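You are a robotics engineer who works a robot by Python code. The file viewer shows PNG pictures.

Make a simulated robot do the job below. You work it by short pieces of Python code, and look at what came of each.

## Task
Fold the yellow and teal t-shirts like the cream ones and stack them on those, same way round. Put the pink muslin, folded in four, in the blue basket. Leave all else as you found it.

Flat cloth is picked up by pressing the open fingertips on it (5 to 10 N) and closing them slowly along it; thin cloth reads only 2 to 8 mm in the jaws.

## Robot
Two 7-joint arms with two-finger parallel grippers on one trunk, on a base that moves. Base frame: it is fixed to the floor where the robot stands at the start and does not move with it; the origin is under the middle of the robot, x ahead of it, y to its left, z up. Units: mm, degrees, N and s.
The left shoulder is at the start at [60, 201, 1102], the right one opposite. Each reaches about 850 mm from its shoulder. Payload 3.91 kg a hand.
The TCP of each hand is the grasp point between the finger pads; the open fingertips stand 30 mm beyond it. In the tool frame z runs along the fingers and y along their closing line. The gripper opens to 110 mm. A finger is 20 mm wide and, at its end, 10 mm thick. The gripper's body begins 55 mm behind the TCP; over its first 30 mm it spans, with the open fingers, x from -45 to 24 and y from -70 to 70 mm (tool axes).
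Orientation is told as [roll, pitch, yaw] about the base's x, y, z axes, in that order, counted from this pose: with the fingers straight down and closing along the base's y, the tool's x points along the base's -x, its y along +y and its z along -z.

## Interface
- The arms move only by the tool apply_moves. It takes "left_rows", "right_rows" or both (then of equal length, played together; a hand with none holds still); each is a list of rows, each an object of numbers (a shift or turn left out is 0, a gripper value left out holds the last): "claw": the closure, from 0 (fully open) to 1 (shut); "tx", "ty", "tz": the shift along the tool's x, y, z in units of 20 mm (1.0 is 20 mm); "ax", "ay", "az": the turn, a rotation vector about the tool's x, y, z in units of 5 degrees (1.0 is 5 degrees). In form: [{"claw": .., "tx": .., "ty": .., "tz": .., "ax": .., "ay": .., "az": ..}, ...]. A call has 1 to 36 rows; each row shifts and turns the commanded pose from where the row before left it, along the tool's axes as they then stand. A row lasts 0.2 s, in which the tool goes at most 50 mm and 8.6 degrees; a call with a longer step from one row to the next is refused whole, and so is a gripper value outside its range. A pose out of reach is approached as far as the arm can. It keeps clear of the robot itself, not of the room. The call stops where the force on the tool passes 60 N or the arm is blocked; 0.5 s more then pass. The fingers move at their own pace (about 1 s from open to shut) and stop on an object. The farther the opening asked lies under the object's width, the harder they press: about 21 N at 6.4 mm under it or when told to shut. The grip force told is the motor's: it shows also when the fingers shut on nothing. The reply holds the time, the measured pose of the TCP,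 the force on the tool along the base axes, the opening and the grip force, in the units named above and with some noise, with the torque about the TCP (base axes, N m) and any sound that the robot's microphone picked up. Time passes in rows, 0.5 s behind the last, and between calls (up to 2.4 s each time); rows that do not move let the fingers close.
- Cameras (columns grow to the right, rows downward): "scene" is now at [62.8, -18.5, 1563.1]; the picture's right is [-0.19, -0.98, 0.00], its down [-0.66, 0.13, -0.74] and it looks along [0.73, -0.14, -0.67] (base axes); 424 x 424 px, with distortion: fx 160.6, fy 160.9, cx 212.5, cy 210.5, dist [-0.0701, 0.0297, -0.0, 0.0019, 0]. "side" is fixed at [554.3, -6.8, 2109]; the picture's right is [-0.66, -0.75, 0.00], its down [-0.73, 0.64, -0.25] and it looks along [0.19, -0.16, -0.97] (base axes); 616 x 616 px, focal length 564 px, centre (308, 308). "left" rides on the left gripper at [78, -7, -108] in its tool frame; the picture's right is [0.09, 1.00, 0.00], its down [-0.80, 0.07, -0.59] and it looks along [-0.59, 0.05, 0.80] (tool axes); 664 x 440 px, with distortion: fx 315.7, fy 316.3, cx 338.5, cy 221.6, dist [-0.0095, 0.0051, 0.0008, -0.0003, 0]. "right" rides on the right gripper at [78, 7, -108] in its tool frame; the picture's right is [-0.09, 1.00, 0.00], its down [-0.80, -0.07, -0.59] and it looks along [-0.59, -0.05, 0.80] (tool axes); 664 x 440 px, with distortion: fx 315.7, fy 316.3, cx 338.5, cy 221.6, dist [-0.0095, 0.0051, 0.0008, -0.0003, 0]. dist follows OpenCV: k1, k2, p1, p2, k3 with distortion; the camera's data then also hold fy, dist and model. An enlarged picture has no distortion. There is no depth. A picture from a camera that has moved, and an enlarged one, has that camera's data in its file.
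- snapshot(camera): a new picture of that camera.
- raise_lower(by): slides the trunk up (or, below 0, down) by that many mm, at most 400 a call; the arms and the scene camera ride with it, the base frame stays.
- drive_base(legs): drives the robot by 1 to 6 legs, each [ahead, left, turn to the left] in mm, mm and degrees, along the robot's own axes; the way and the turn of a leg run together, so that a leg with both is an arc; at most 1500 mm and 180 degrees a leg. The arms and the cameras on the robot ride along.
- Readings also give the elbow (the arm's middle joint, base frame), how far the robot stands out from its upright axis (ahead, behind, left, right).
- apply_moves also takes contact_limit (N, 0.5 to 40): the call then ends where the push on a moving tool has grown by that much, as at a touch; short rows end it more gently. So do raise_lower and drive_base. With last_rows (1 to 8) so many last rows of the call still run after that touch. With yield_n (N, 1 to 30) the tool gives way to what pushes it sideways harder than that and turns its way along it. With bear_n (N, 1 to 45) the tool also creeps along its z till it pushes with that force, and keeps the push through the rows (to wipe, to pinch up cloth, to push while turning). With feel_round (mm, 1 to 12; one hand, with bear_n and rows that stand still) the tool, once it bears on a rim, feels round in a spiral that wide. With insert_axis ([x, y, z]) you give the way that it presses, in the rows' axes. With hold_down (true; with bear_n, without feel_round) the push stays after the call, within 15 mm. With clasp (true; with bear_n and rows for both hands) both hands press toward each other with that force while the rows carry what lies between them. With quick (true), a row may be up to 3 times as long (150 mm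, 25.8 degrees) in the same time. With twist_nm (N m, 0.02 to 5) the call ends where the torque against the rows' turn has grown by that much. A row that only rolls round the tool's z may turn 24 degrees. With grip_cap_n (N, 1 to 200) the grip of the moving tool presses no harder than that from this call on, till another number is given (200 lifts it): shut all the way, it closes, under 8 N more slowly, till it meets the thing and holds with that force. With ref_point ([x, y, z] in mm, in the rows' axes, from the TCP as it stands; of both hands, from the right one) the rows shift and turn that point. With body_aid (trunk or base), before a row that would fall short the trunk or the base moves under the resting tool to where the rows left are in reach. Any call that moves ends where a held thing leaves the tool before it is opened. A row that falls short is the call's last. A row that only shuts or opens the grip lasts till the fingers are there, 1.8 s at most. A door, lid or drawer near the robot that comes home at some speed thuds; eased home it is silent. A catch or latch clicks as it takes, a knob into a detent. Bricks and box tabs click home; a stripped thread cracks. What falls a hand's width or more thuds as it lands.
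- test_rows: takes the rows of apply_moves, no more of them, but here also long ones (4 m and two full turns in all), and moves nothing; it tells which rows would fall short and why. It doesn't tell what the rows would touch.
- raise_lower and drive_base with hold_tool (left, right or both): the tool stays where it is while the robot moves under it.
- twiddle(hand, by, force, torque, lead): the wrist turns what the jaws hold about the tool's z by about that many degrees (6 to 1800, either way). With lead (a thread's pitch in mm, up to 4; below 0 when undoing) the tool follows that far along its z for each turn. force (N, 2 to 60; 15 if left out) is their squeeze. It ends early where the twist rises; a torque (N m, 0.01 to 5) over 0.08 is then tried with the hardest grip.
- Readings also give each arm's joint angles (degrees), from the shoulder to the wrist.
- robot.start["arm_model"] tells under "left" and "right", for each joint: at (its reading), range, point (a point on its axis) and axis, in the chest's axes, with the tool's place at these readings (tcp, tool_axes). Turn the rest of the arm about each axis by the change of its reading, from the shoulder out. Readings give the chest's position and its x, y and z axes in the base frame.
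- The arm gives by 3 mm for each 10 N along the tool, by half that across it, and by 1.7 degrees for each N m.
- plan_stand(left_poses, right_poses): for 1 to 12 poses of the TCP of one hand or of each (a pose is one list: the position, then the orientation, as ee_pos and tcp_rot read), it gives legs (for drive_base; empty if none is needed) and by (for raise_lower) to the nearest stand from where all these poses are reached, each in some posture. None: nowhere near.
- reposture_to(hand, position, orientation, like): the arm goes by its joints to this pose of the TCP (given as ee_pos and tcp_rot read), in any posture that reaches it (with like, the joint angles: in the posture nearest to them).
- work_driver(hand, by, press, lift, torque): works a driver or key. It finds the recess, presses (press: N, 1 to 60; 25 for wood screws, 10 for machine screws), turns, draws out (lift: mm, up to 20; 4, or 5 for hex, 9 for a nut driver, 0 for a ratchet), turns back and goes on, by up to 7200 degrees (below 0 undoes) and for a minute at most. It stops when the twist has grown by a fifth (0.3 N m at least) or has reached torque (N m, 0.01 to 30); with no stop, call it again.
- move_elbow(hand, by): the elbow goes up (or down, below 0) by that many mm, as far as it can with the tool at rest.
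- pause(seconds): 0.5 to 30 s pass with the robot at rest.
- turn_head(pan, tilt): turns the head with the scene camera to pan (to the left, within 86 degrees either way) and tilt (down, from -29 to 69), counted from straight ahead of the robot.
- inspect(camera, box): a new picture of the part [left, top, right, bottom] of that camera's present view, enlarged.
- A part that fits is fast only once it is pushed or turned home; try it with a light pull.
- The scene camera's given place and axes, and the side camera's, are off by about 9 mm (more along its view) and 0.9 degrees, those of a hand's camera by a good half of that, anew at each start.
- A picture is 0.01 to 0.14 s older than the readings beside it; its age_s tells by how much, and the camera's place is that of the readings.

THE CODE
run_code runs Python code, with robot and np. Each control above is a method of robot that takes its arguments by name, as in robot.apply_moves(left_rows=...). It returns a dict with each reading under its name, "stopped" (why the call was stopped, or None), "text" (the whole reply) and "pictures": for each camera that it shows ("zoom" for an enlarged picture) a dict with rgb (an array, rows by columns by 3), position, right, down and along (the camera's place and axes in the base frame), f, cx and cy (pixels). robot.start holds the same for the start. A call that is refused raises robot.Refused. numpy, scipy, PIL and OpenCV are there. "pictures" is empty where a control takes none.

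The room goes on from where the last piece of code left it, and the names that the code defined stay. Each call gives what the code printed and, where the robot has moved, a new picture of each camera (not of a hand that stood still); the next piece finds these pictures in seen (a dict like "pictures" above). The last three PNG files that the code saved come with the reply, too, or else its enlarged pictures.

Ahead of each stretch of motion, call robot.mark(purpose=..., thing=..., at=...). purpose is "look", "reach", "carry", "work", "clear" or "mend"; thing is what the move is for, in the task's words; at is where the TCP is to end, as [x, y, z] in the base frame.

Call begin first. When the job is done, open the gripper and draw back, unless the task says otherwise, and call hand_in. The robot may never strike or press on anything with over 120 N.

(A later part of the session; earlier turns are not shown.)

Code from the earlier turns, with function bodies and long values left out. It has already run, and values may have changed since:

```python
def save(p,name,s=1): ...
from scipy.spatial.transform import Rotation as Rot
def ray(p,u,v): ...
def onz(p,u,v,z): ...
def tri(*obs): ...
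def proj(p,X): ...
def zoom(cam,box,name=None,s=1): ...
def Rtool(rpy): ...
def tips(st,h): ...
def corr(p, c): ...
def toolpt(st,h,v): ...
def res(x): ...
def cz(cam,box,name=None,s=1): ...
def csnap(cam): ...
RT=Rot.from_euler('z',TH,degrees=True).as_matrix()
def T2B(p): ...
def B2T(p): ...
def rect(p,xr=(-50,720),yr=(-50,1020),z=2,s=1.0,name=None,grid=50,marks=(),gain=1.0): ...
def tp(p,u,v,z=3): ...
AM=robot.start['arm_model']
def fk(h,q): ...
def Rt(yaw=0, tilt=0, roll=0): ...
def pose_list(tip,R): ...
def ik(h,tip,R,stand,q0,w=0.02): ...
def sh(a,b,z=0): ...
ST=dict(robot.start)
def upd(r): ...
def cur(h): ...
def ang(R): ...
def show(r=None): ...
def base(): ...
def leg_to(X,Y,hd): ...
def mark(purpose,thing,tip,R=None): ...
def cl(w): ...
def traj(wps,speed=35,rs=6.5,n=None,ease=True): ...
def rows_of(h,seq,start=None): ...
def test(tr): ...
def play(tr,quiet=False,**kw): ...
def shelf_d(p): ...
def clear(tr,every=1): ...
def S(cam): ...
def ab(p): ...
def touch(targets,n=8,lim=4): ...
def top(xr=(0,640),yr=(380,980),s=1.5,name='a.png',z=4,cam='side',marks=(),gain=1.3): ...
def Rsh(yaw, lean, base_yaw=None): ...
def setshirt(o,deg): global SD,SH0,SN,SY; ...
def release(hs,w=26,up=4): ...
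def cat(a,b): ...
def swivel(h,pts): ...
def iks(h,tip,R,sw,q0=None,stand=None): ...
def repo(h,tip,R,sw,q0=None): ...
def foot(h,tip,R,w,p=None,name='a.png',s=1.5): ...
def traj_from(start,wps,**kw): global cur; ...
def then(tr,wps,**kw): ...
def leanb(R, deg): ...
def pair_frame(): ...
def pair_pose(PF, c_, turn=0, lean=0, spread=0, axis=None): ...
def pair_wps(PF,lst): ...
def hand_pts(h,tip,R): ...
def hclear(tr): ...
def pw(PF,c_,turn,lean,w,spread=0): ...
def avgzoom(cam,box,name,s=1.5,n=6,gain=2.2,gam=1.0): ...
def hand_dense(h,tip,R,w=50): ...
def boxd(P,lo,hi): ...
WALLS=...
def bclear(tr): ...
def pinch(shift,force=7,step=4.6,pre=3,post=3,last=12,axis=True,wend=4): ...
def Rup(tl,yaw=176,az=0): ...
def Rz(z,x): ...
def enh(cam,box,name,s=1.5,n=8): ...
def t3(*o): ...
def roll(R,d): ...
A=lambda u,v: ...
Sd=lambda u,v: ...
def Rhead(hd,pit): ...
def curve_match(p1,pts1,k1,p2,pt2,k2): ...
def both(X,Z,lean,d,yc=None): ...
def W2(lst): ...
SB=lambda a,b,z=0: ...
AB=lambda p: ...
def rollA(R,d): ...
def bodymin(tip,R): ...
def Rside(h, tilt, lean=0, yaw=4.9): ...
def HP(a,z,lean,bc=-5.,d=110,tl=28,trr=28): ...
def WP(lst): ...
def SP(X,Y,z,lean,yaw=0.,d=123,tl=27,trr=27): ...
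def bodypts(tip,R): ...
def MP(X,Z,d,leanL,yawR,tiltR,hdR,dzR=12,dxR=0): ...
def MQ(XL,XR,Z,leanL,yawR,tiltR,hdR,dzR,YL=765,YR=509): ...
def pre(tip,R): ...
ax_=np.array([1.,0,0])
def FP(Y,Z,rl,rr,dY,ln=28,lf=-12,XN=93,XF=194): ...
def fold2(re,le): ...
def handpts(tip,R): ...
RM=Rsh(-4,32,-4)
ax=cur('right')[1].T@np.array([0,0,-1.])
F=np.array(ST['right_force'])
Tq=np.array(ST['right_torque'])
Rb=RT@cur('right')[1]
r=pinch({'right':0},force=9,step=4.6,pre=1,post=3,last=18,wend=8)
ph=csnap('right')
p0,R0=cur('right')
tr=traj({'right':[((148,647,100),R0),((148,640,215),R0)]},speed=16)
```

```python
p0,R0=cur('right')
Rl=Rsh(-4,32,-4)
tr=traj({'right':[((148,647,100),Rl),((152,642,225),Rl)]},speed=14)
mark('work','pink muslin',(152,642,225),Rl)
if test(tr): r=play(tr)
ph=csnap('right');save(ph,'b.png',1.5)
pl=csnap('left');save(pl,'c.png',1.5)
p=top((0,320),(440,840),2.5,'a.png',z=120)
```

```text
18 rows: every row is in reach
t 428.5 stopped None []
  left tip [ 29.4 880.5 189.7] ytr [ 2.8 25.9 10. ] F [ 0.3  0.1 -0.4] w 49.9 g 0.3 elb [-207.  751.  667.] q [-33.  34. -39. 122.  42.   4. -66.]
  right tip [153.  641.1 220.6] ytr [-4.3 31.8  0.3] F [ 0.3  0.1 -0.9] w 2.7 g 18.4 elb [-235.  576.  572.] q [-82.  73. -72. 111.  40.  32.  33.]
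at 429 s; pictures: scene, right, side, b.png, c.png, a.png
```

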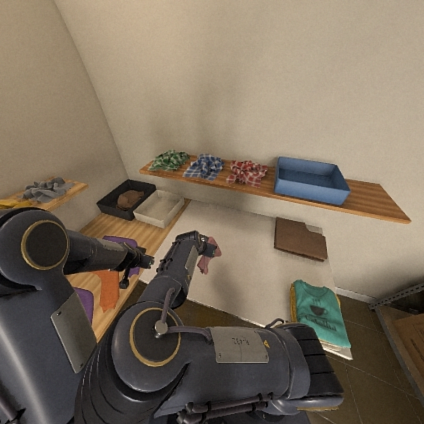

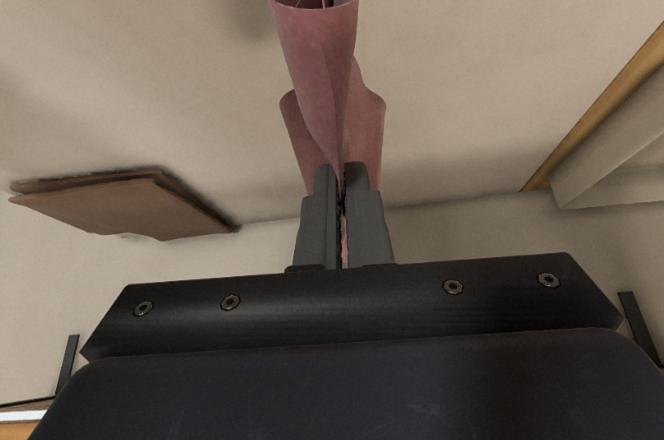

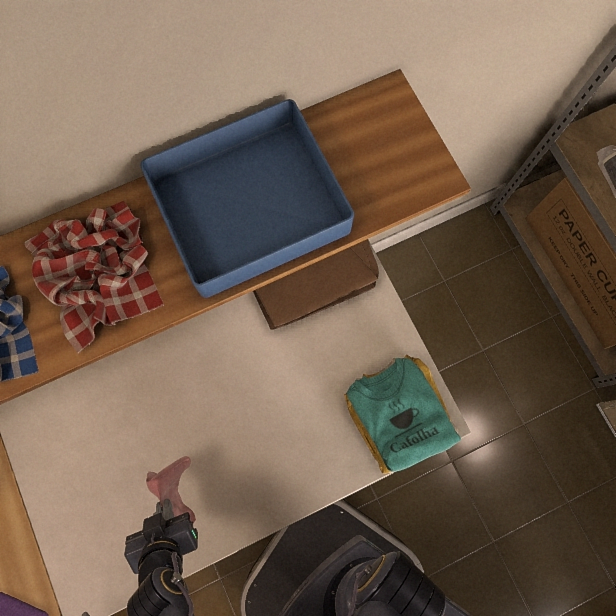

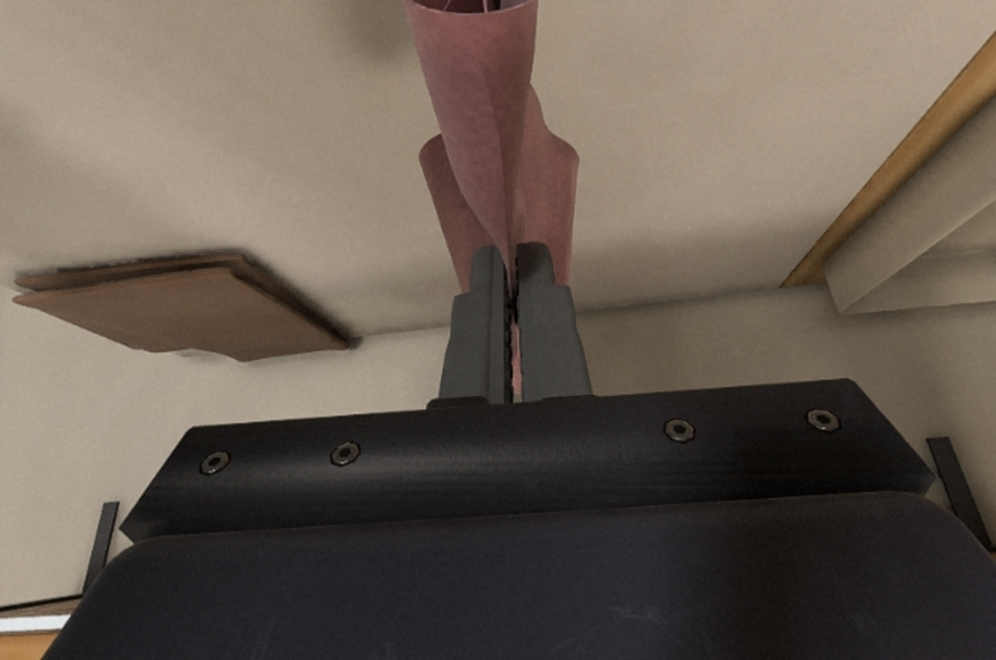

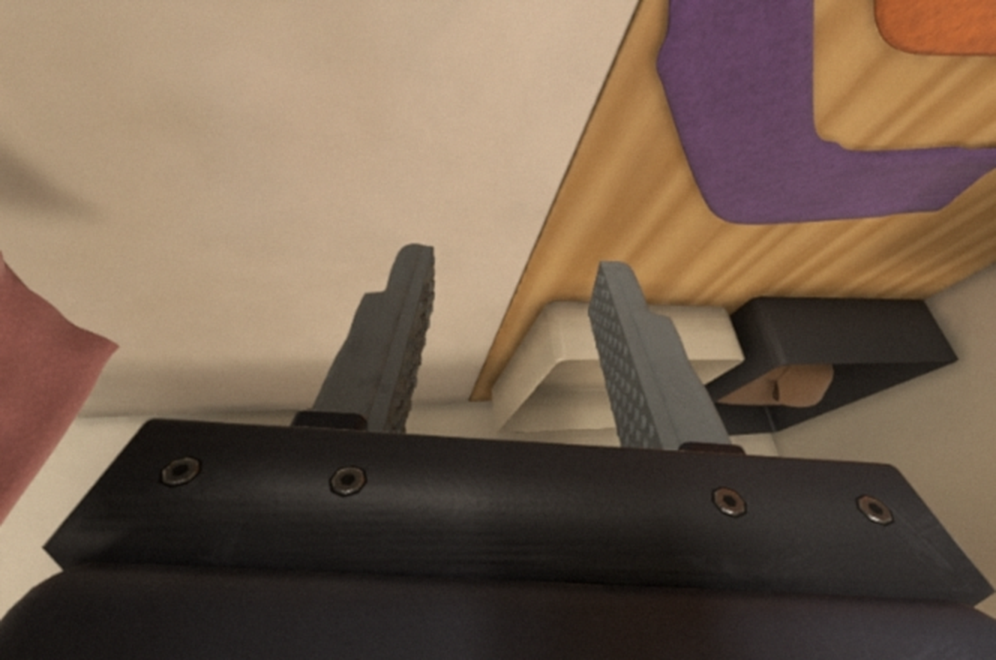

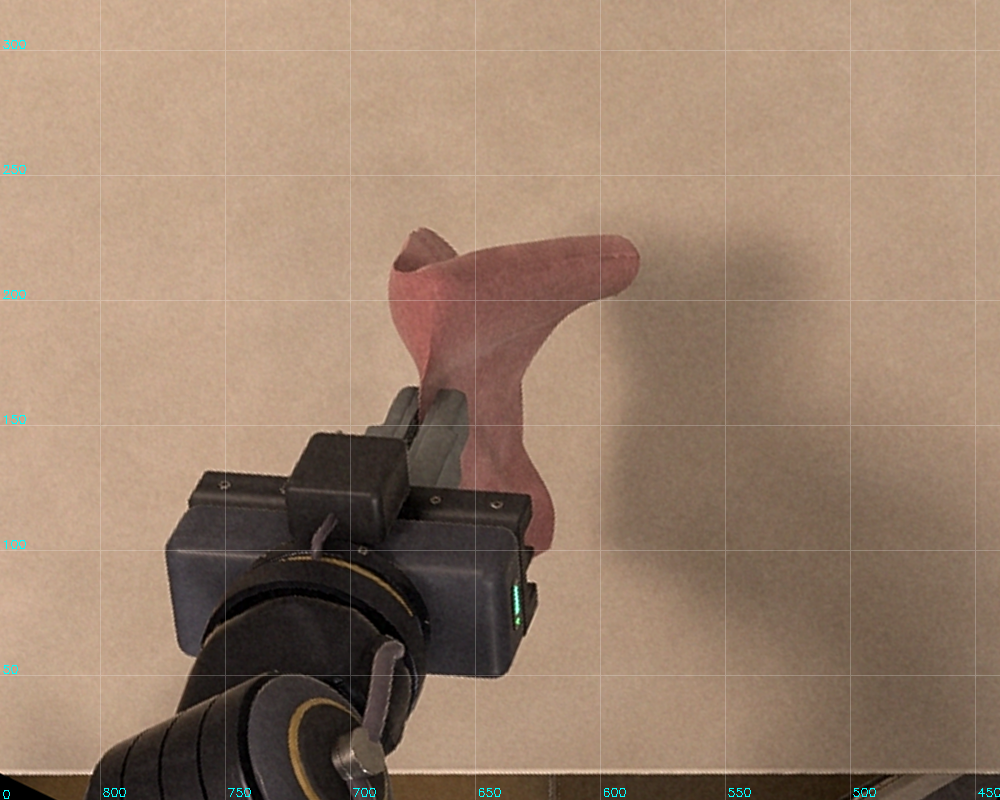

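```python
p1=avgzoom('scene',[180,225,240,285],'a.png',s=1.5,n=6,gain=1.6)
p2=avgzoom('side',[130,440,215,540],'b.png',s=1.5,n=4,gain=1.4)
p3=avgzoom('right',[230,0,440,270],'c.png',s=1.3,n=3,gain=1.9)
```

```text
at 429 s; pictures: a.png, b.png, c.png
```

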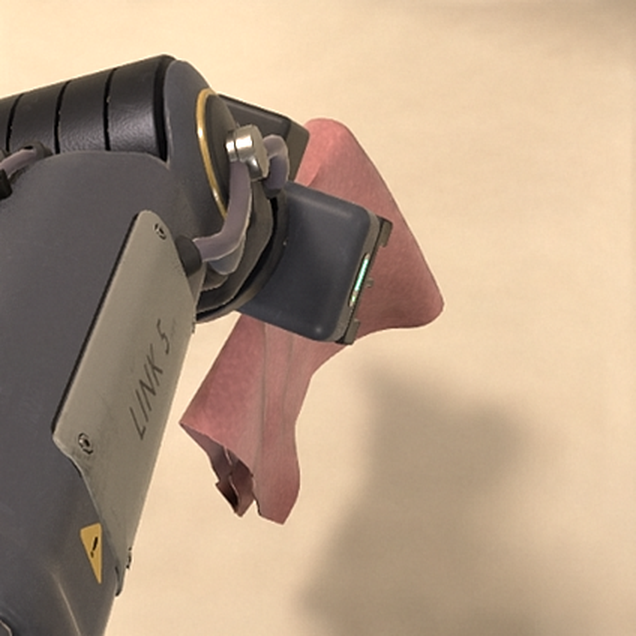

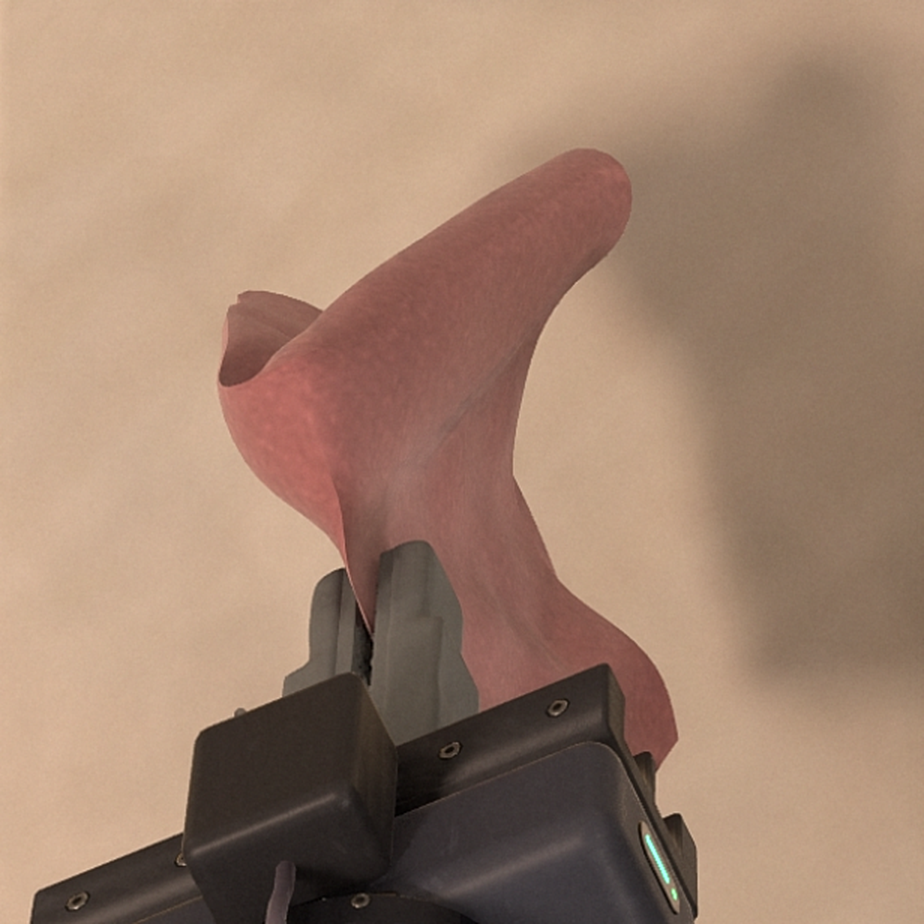

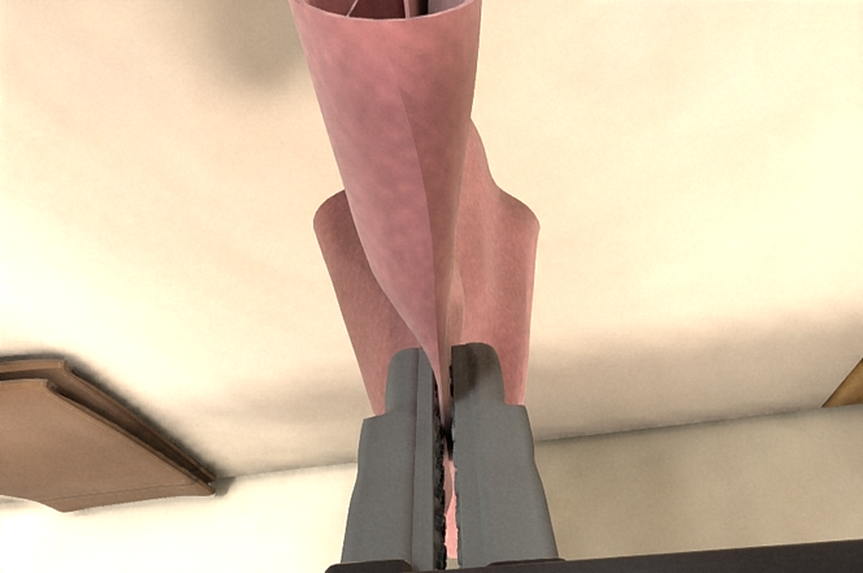

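```python
s=1.5
print('lobe',t3((p1,442/s,312/s),(p2,622/s,165/s)))
print('ridge far',t3((p1,322/s,120/s),(p2,262/s,372/s)))
print('ridge far b',t3((p1,322/s,120/s),(p2,310/s,340/s)))
print('near bottom',t3((p1,278/s,523/s),(p2,672/s,745/s)))
pl=csnap('left')
print('left far corner',t3((pl,118/s,347/s),(p2,240/s,293/s)))
print('left far corner b',t3((pl,118/s,347/s),(p2,230/s,305/s)))
print('lobe (hand cam)',t3((p3,315/1.3,215/1.3),(p2,622/s,165/s)))
p4=avgzoom('left',[0,120,160,400],'a.png',s=1.3,n=3,gain=1.6)
print(cur('right'))
```

```text
lobe (array([219.2, 587.8, 100.3]), [0.1, 0.1])
ridge far (array([203. , 642. , 246.9]), [1.3, 1.3])
ridge far b (array([204.8, 637.4, 243.5]), [6.6, 6.6])
near bottom (array([ 99. , 628.8,  88. ]), [0.5, 0.5])
left far corner (array([228.4, 671.5, 116. ]), [1.3, 1.3])
left far corner b (array([226.4, 673.5, 117.4]), [2.1, 2.1])
lobe (hand cam) (array([218.7, 586.8, 100.9]), [1.2, 1.2])
(array([152.96607102, 641.13969052, 220.60356871]), array([[-0.84750036,  0.07222634,  0.52585787],
       [ 0.06372387,  0.99737834, -0.03428871],
       [-0.5269558 ,  0.00445001, -0.84988104]]))
at 429 s; pictures: a.png
```

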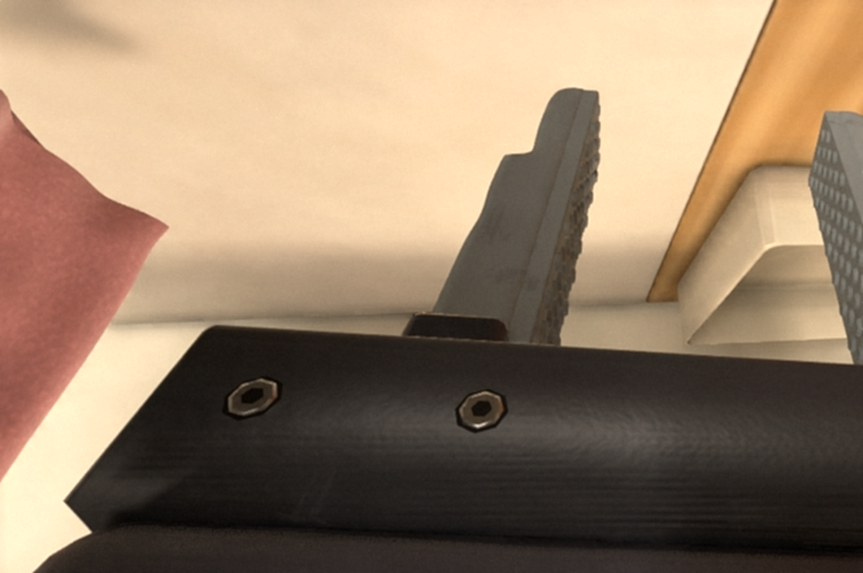

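```python
print(WALLS, ax_)
print(AM['right']['range'])
q=np.array(ST['right_joint angles']);p_,R_,pts=fk('right',q);b=base()
Rc=Rot.from_euler('z',b[2],degrees=True).as_matrix();print(((Rc@pts.T).T+[b[0],b[1],b[3]]).round(), swivel('right',pts))
pz=avgzoom('side',[220,440,500,616],'a.png',s=1.5,n=3,gain=2.0)
```

```text
[((435, 126, 384), (443, 412, 458)), ((673, 126, 384), (682, 412, 458)), ((435, 126, 384), (682, 133, 458)), ((435, 405, 384), (682, 412, 458))] [1. 0. 0.]
[[-129.0, 129.0], [-84.0, 118.0], [-147.0, 147.0], [2.0, 152.0], [-164.0, 164.0], [-115.0, 115.0], [-172.0, 172.0]]
[[-166.  371.  217.]
 [-138.  324.  368.]
 [-167.  399.  429.]
 [-234.  575.  572.]
 [-150.  598.  524.]
 [  30.  647.  421.]
 [  67.  645.  362.]] -48.872091311757586
at 429 s; pictures: a.png
```

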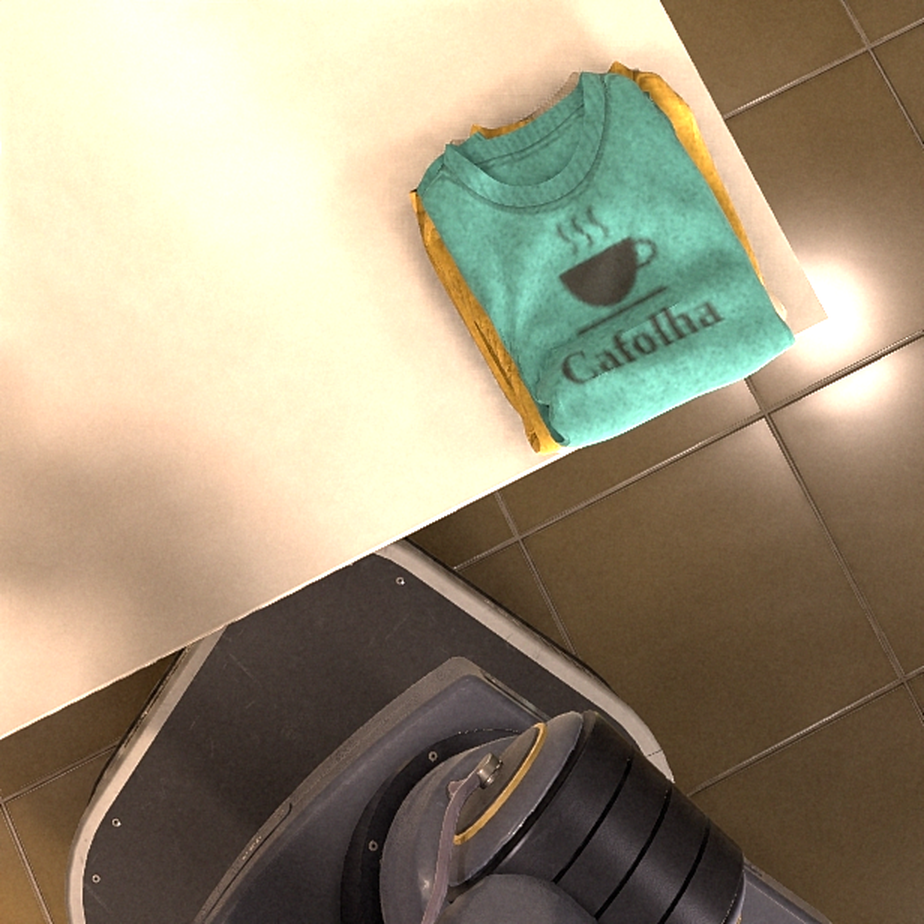

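```python
def RB(lean,roll,yaw=0): return rollA(Rsh(yaw,lean,yaw),roll)
keys=[((330,500,520),RB(45,15)),((450,460,615),RB(45,25)),((558,440,585),RB(40,30)),((560,345,515),RB(35,30)),((560,273,480),RB(33,30)),((560,212,418),RB(33,30))]
for st in [(-220,380,30),(-235,400,30),(-220,400,35),(-220,380,20)]:
    stand=np.array(list(st)+[367.6]);print(st)
    for tip,R in keys:
        best=[]
        for sw in (-40,0,40,80):
            q,e,pts=iks('right',tip,R,sw,q0=[-40,40,-20,70,20,50,20],stand=stand);best.append((round(e,1),sw,q.round().tolist(),pts[3].round().tolist(),pts[5].round().tolist()))
        print('  ',tip,[b_[0] for b_ in best],best[2][2:])
for tip,R in keys: bclear({'right':[(np.array(tip,float),R,30)]})
```

```text
(-220, 380, 30)
   (330, 500, 520) [np.float64(0.0), np.float64(0.0), np.float64(0.0), np.float64(0.0)] ([16.0, 15.0, 56.0, 93.0, -69.0, 69.0, 86.0], [70.0, 160.0, 667.0], [164.0, 457.0, 681.0])
   (450, 460, 615) [np.float64(0.0), np.float64(0.0), np.float64(0.0), np.float64(0.0)] ([6.0, 17.0, 29.0, 63.0, -47.0, 62.0, 58.0], [75.0, 179.0, 669.0], [284.0, 390.0, 766.0])
   (558, 440, 585) [np.float64(0.0), np.float64(0.0), np.float64(0.0), np.float64(0.0)] ([9.0, 32.0, 21.0, 38.0, -30.0, 63.0, 38.0], [148.0, 218.0, 627.0], [407.0, 350.0, 741.0])
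   (560, 345, 515) [np.float64(0.0), np.float64(0.0), np.float64(0.0), np.float64(0.0)] ([30.0, 27.0, 29.0, 52.0, -19.0, 58.0, 26.0], [135.0, 150.0, 624.0], [425.0, 249.0, 682.0])
   (560, 273, 480) [np.float64(0.0), np.float64(0.0), np.float64(0.0), np.float64(0.0)] ([43.0, 27.0, 34.0, 54.0, -13.0, 58.0, 15.0], [128.0, 116.0, 616.0], [432.0, 174.0, 651.0])
   (560, 212, 418) [np.float64(0.0), np.float64(0.0), np.float64(0.0), np.float64(0.0)] ([57.0, 29.0, 39.0, 61.0, -9.0, 52.0, 5.0], [122.0, 81.0, 600.0], [432.0, 113.0, 589.0])
(-235, 400, 30)
   (330, 500, 520) [np.float64(0.0), np.float64(0.0), np.float64(0.0), np.float64(0.0)] ([23.0, 13.0, 59.0, 93.0, -67.0, 66.0, 82.0], [47.0, 168.0, 667.0], [164.0, 457.0, 681.0])
   (450, 460, 615) [np.float64(0.0), np.float64(0.0), np.float64(0.0), np.float64(0.0)] ([9.0, 17.0, 28.0, 62.0, -44.0, 61.0, 53.0], [61.0, 195.0, 667.0], [284.0, 390.0, 766.0])
   (558, 440, 585) [np.float64(0.0), np.float64(0.0), np.float64(0.0), np.float64(0.0)] ([10.0, 34.0, 20.0, 33.0, -27.0, 65.0, 34.0], [142.0, 239.0, 619.0], [407.0, 350.0, 741.0])
   (560, 345, 515) [np.float64(0.0), np.float64(0.0), np.float64(0.0), np.float64(0.0)] ([30.0, 29.0, 27.0, 46.0, -17.0, 60.0, 22.0], [130.0, 171.0, 616.0], [425.0, 249.0, 682.0])
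   (560, 273, 480) [np.float64(0.0), np.float64(0.0), np.float64(0.0), np.float64(0.0)] ([43.0, 30.0, 32.0, 48.0, -11.0, 61.0, 12.0], [126.0, 137.0, 606.0], [432.0, 174.0, 651.0])
   (560, 212, 418) [np.float64(0.0), np.float64(0.0), np.float64(0.0), np.float64(0.0)] ([56.0, 31.0, 37.0, 54.0, -8.0, 56.0, 2.0], [120.0, 101.0, 589.0], [432.0, 113.0, 589.0])
(-220, 400, 35)
   (330, 500, 520) [np.float64(0.0), np.float64(0.0), np.float64(0.0), np.float64(0.0)] ([50.0, 9.0, 83.0, 98.0, -67.0, 68.0, 84.0], [61.0, 163.0, 667.0], [164.0, 457.0, 681.0])
   (450, 460, 615) [np.float64(0.0), np.float64(0.0), np.float64(0.0), np.float64(0.0)] ([23.0, 10.0, 38.0, 69.0, -44.0, 60.0, 55.0], [64.0, 188.0, 673.0], [284.0, 390.0, 766.0])
   (558, 440, 585) [np.float64(0.0), np.float64(0.0), np.float64(0.0), np.float64(0.0)] ([20.0, 25.0, 24.0, 45.0, -28.0, 61.0, 36.0], [141.0, 223.0, 638.0], [407.0, 350.0, 741.0])
   (560, 345, 515) [np.float64(0.0), np.float64(0.0), np.float64(0.0), np.float64(0.0)] ([44.0, 23.0, 35.0, 56.0, -17.0, 57.0, 22.0], [129.0, 164.0, 630.0], [425.0, 249.0, 682.0])
   (560, 273, 480) [np.float64(0.0), np.float64(0.0), np.float64(0.0), np.float64(0.0)] ([59.0, 24.0, 41.0, 57.0, -10.0, 59.0, 11.0], [124.0, 134.0, 619.0], [432.0, 174.0, 651.0])
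   (560, 212, 418) [np.float64(0.0), np.float64(0.0), np.float64(0.0), np.float64(0.0)] ([71.0, 27.0, 46.0, 62.0, -7.0, 54.0, 1.0], [121.0, 101.0, 602.0], [432.0, 113.0, 589.0])
(-220, 380, 20)
   (330, 500, 520) [np.float64(0.0), np.float64(0.0), np.float64(0.0), np.float64(0.0)] ([-4.0, 23.0, 44.0, 86.0, -70.0, 68.0, 84.0], [60.0, 163.0, 664.0], [164.0, 457.0, 681.0])
   (450, 460, 615) [np.float64(0.0), np.float64(0.0), np.float64(0.0), np.float64(0.0)] ([-9.0, 27.0, 25.0, 54.0, -48.0, 63.0, 56.0], [73.0, 186.0, 660.0], [284.0, 390.0, 766.0])
   (558, 440, 585) [np.float64(0.0), np.float64(0.0), np.float64(0.0), np.float64(0.0)] ([-6.0, 47.0, 17.0, 19.0, -30.0, 70.0, 34.0], [152.0, 244.0, 595.0], [407.0, 350.0, 741.0])
   (560, 345, 515) [np.float64(0.0), np.float64(0.0), np.float64(0.0), np.float64(0.0)] ([12.0, 37.0, 23.0, 41.0, -20.0, 61.0, 26.0], [137.0, 155.0, 606.0], [425.0, 249.0, 682.0])
   (560, 273, 480) [np.float64(0.0), np.float64(0.0), np.float64(0.0), np.float64(0.0)] ([23.0, 35.0, 25.0, 45.0, -14.0, 61.0, 16.0], [130.0, 115.0, 600.0], [432.0, 174.0, 651.0])
   (560, 212, 418) [np.float64(0.0), np.float64(0.0), np.float64(0.0), np.float64(0.0)] ([36.0, 35.0, 30.0, 54.0, -11.0, 54.0, 8.0], [122.0, 76.0, 588.0], [432.0, 113.0, 589.0])
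right basket 132.0 at 0 shelf 155.0 at 0
right basket 143.0 at 0 shelf 214.0 at 0
right basket 109.0 at 0 shelf 183.0 at 0
right basket 74.0 at 0 shelf 114.0 at 0
right basket 61.0 at 0 shelf 79.0 at 0
right basket 0.0 at 0 shelf 17.0 at 0
at 429 s; pictures: none, as the robot has not moved
```

```python
def bd(tip,R,w=30):
    P=hand_dense('right',np.array(tip,float),R,w)
    return [round(boxd(P,*b)) for b in WALLS]+[round(P[:,2].min()-393)]
for lean in (20,26,32):
    for roll in (30,40):
        for tip in [(562,215,418),(572,215,425),(572,225,432),(562,215,435)]:
            print(lean,roll,tip,bd(tip,RB(lean,roll)))
# re-measure basket from side + scene
pb=avgzoom('side',[130,85,370,305],'a.png',s=1.5,n=3,gain=1.8)
ps=avgzoom('scene',[262,135,362,225],'b.png',s=2,n=5,gain=1.5)
```

```text
20 30 (562, 215, 418) [23, 101, 1, 167, 10]
20 30 (572, 215, 425) [30, 92, 1, 167, 17]
20 30 (572, 225, 432) [37, 92, 6, 157, 24]
20 30 (562, 215, 435) [40, 102, 8, 167, 27]
20 40 (562, 215, 418) [15, 98, 0, 169, 6]
20 40 (572, 215, 425) [20, 90, 0, 169, 13]
20 40 (572, 225, 432) [27, 92, 0, 159, 20]
20 40 (562, 215, 435) [31, 102, 2, 169, 23]
26 30 (562, 215, 418) [16, 102, 0, 166, 9]
26 30 (572, 215, 425) [17, 92, 0, 166, 16]
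26 30 (572, 225, 432) [24, 92, 5, 156, 23]
26 30 (562, 215, 435) [30, 102, 3, 166, 26]
26 40 (562, 215, 418) [9, 102, 0, 168, 6]
26 40 (572, 215, 425) [10, 92, 0, 168, 13]
26 40 (572, 225, 432) [17, 92, 0, 158, 20]
26 40 (562, 215, 435) [23, 102, 1, 168, 23]
32 30 (562, 215, 418) [7, 103, 0, 166, 8]
32 30 (572, 215, 425) [10, 93, 0, 166, 15]
32 30 (572, 225, 432) [14, 93, 6, 156, 22]
32 30 (562, 215, 435) [23, 103, 0, 166, 25]
32 40 (562, 215, 418) [2, 103, 0, 167, 5]
32 40 (572, 215, 425) [6, 93, 0, 167, 12]
32 40 (572, 225, 432) [10, 93, 0, 157, 19]
32 40 (562, 215, 435) [16, 103, 0, 167, 22]
at 429 s; pictures: a.png, b.png
```

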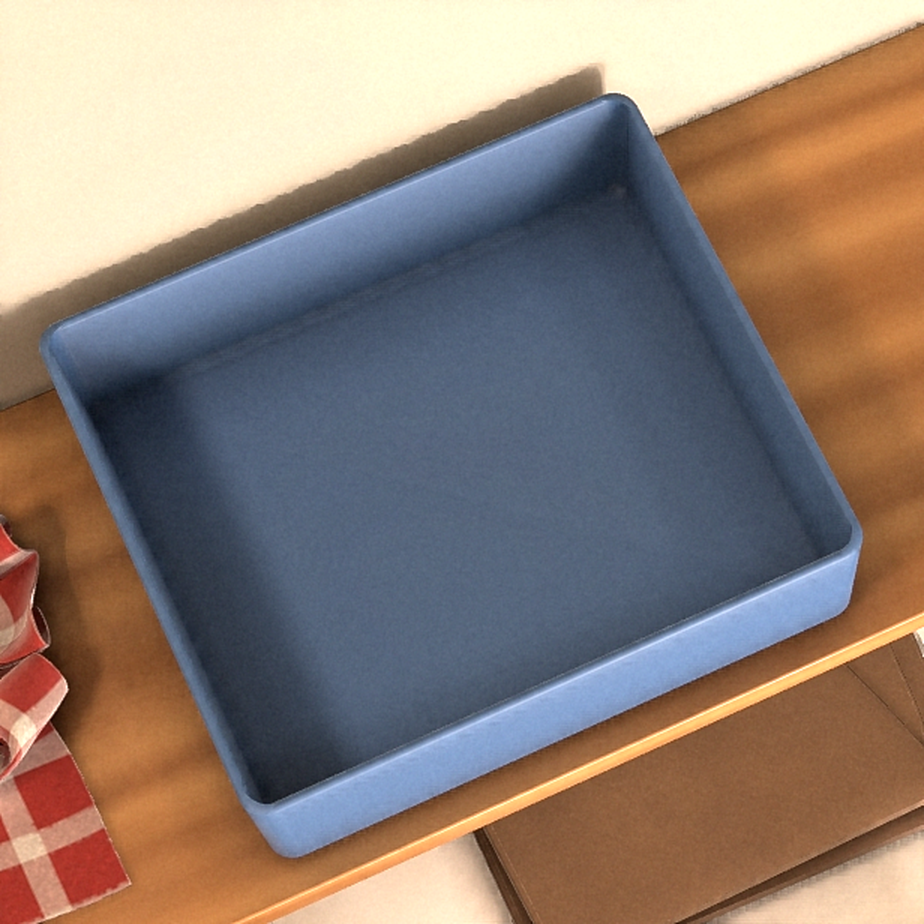

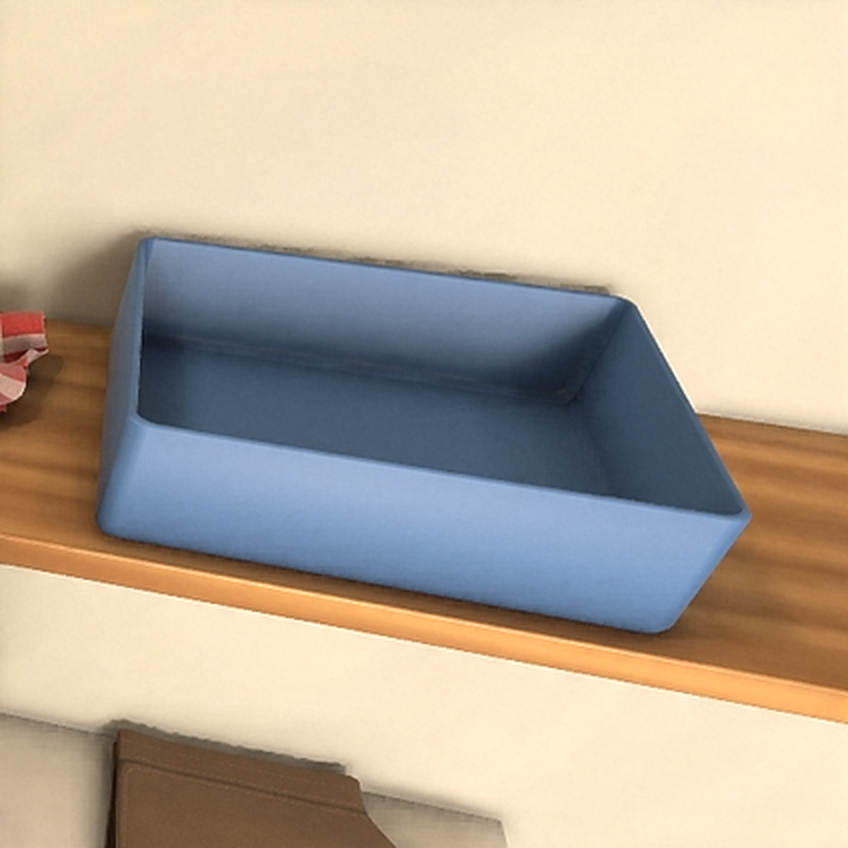

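```python
p0,R0=cur('right');b=base()
dest=p0+np.array([-225-b[0],390-b[1],0])
mark('carry','pink muslin',dest,R0)
r=upd(robot.drive_base(legs=[leg_to(-225,390,30.4)]));show(r);print(base())
W1=[((280,520,440),RB(38,8,-2)),((380,440,600),RB(42,20,-1)),((490,385,612),RB(36,28)),((562,362,570),RB(31,30))]
tr=traj({'right':W1},speed=30)
test(tr);clear(tr);bclear(tr)
W2=[((564,352,520),RB(30,30)),((565,305,510),RB(29,28)),((566,258,478),RB(28,24)),((567,228,447),RB(27,20)),((568,210,428),RB(26,17))]
trA=traj({'right':W1+W2},speed=30)
test(trA);clear(trA);bclear(trA)
```

```text
t 430.0 stopped None []
  left tip [ 94.5 803.4 189.8] ytr [ 2.8 25.9 10. ] F [ 0.5  0.3 -0.3] w 49.9 g 0.0 elb [-143.  674.  667.] q [-33.  34. -39. 122.  42.   4. -66.]
  right tip [217.9 564.1 221. ] ytr [-4.3 31.7  0.3] F [ 0.2  0.3 -0.5] w 2.7 g 18.4 elb [-171.  499.  572.] q [-82.  73. -73. 111.  40.  32.  33.]
[-230.18692121  392.19865031   30.2         367.5       ]
24 rows: every row is in reach
right wrist-shelf 325 forearm-shelf 309 ik err 0.0 q end [  2.  42. -64.  19.  57.  85.  10.] elbow [165. 282. 600.] wrist [441. 261. 744.]
right basket 114.0 at 23 shelf 142.0 at 8
32 rows: every row is in reach
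right wrist-shelf 247 forearm-shelf 238 ik err 0.0 q end [  9.  43. -65.  40.  53.  78. -18.] elbow [176. 260. 590.] wrist [465. 148. 630.]
right basket 15.0 at 31 shelf 30.0 at 31
at 431 s; pictures: scene, right, left, side
```

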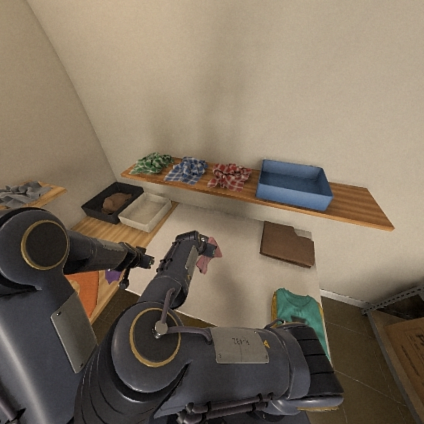

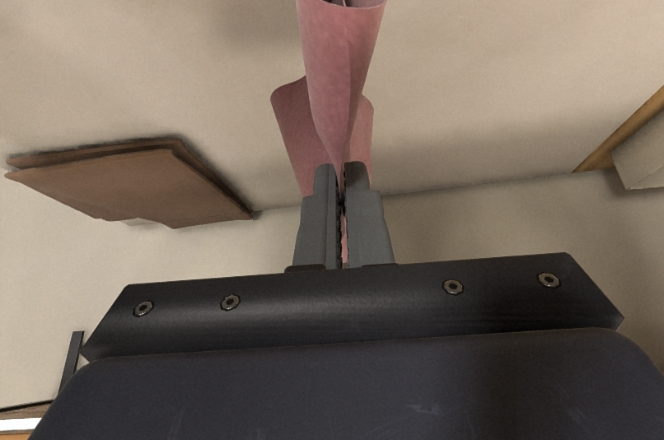

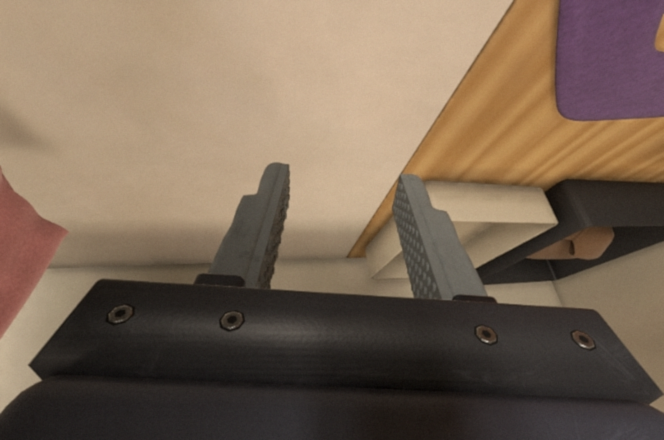

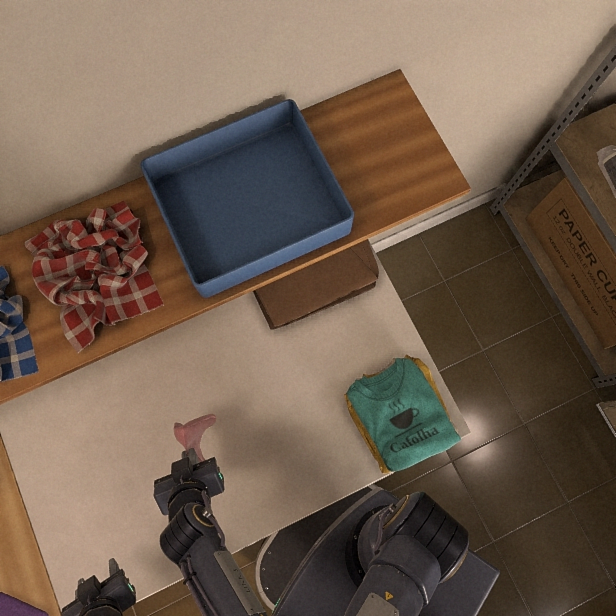

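```python
W1=[((250,530,440),RB(37,6,-3)),((335,455,595),RB(42,17,-1)),((485,385,615),RB(37,27)),((562,360,568),RB(31,30))]
tr=traj({'right':W1},speed=26)
mark('carry','pink muslin',W1[-1][0],W1[-1][1])
if test(tr): r=play(tr)
p1=avgzoom('scene',[235,120,345,230],'a.png',s=2,n=5,gain=1.5)
p2=avgzoom('side',[110,85,370,345],'b.png',s=1.5,n=3,gain=1.6)
ph=csnap('right');save(ph,'c.png',1.5)
```

```text
29 rows: every row is in reach
t 438.8 stopped None []
  left tip [ 94.7 802.6 190. ] ytr [ 2.8 25.8 10.1] F [ 0.4  0.5 -0.4] w 49.9 g 0.1 elb [-144.  673.  667.] q [-34.  34. -39. 122.  42.   4. -66.]
  right tip [560.8 360.2 568.2] ytr [-16.7  26.4  34. ] F [ 0.4  0.  -0.9] w 2.7 g 18.4 elb [153. 272. 615.] q [  1.  38. -50.  24.  42.  82.  10.]
at 440 s; pictures: scene, right, side, a.png, b.png, c.png
```

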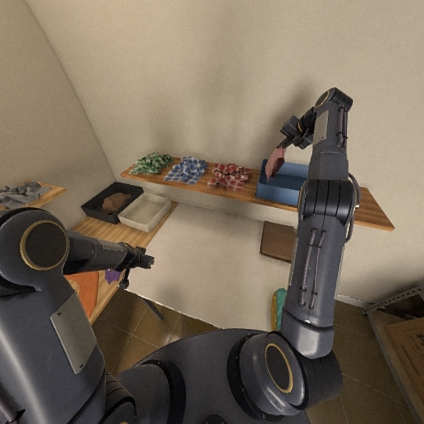

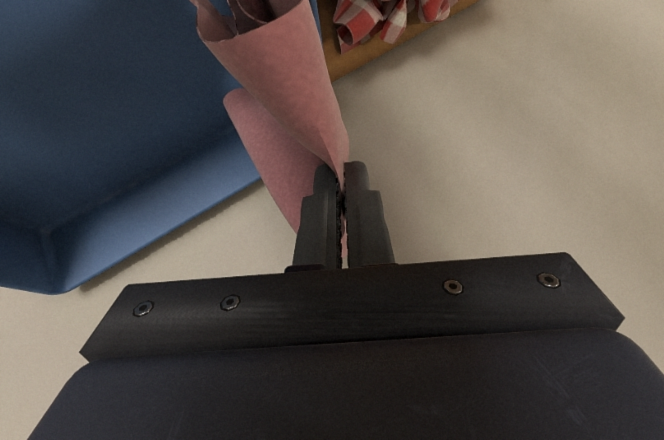

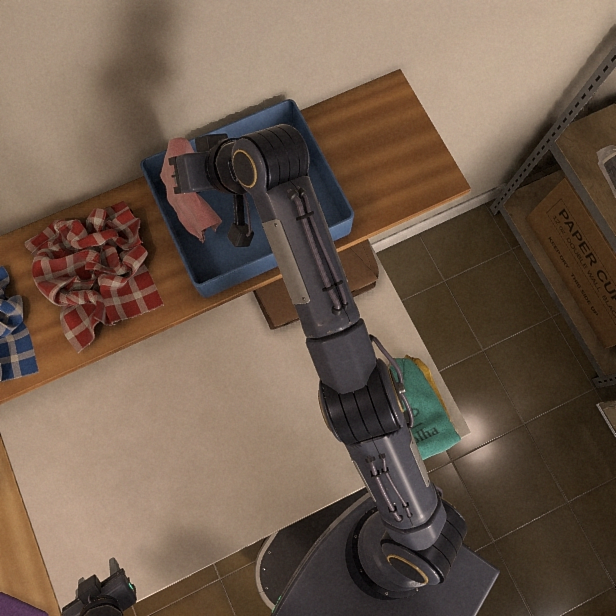

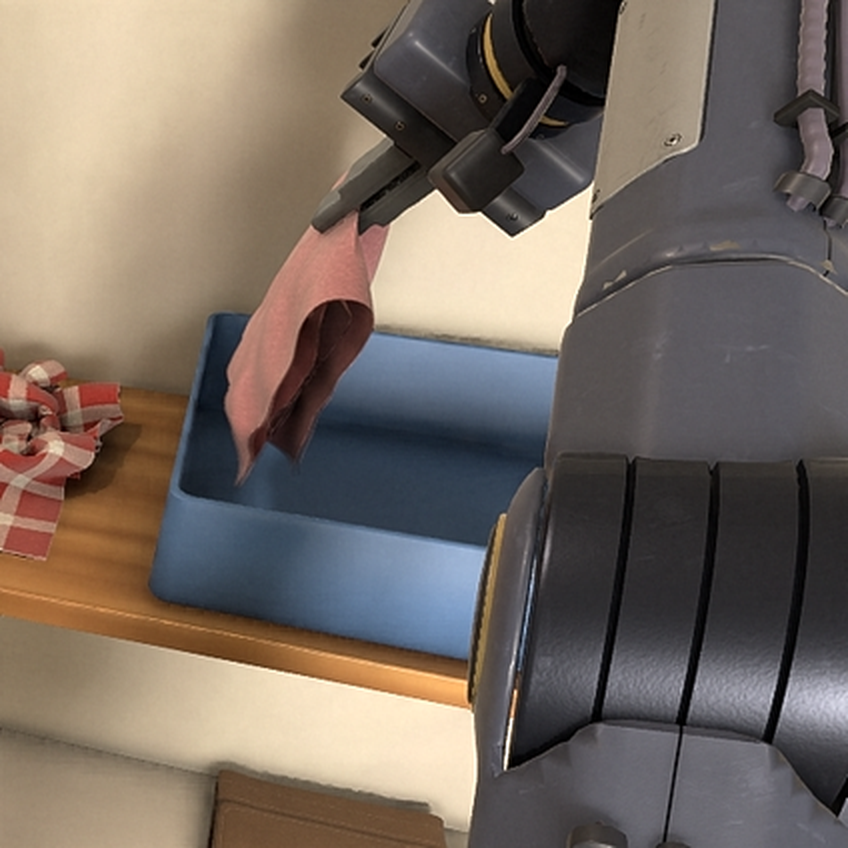

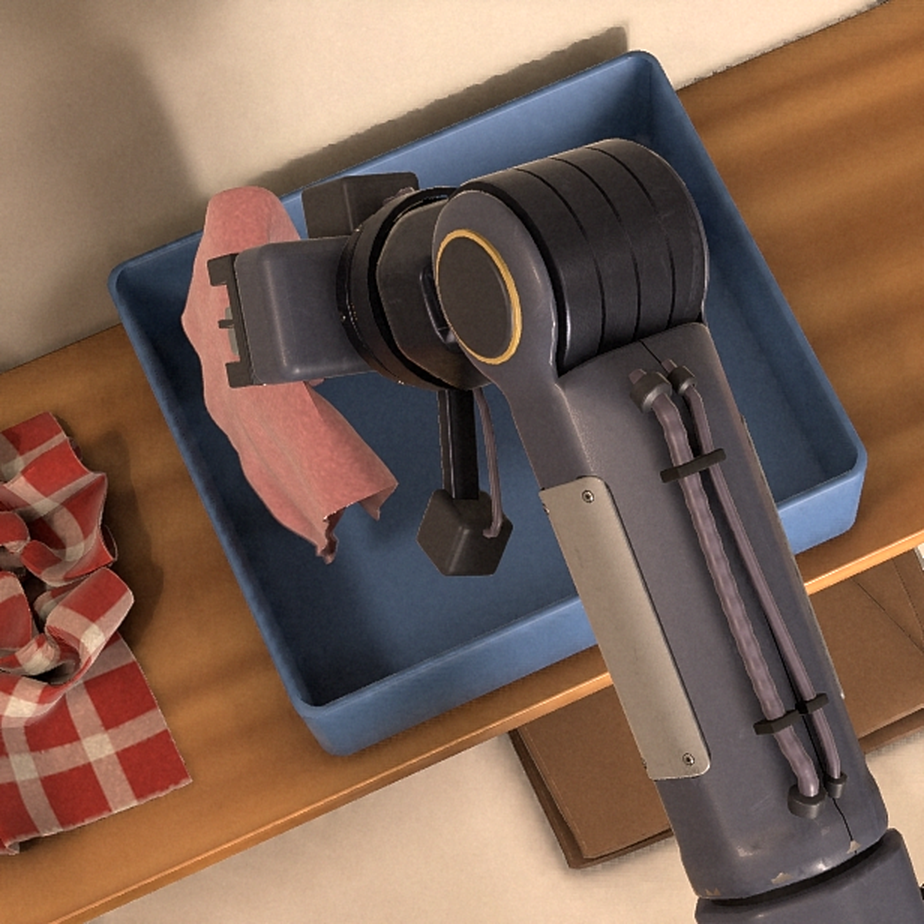

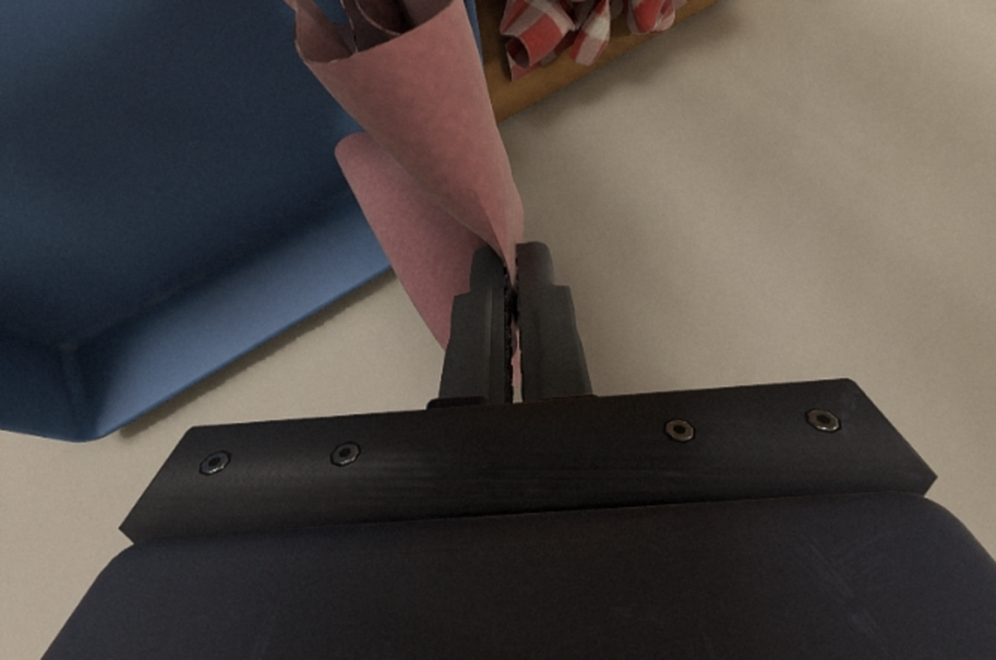

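```python
print('near-left',t3((p1,240/2,485/2),(p2,330/1.5,562/1.5)))
print('near-right',t3((p1,297/2,472/2),(p2,378/1.5,518/1.5)))
print('ridge near',t3((p1,350/2,302/2),(p2,385/1.5,488/1.5)),t3((ph,400/1.5,38/1.5),(p1,345/2,302/2)))
print('far-right?',t3((ph,337/1.5,147/1.5),(p2,318/1.5,383/1.5)))
print('far-left?',t3((p1,228/2,375/2),(p2,183/1.5,315/1.5)))
for z in (440,450,460): print(z,tp(ph,337/1.5,147/1.5,z),tp(p2,183/1.5,315/1.5,z))
# basket rim corners again
print('rim FL',t3((p1,172/2,492/2),(p2,305/1.5,712/1.5)),'rim BL',t3((p1,210/2,315/2),(p2,110/1.5,272/1.5)))
print(cur('right')[0])
p5=avgzoom('scene',[255,135,300,190],'a.png',s=2,n=6,gain=1.9)
p6=avgzoom('side',[150,130,240,255],'b.png',s=1.5,n=4,gain=1.7)
```

```text
near-left (array([514.3, 373.5, 423.3]), [1.0, 1.0])
near-right (array([519.9, 343.6, 435.3]), [0.6, 0.6])
ridge near (array([478. , 342.7, 559. ]), [5.2, 5.2]) (array([479.8, 349.6, 557.9]), [0.6, 0.6])
far-right? (array([592.4, 339.2, 444.4]), [2.9, 2.9])
far-left? (array([668. , 390.8, 417.9]), [2.8, 2.8])
440 [597. 337.] [655. 387.]
450 [588. 336.] [649. 387.]
460 [580. 336.] [643. 387.]
rim FL (array([438.8, 411.6, 456.4]), [1.4, 1.4]) rim BL (array([683.6, 412.5, 452.6]), [2.4, 2.4])
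[560.84332127 360.21696711 568.2226389 ]
at 440 s; pictures: a.png, b.png
```

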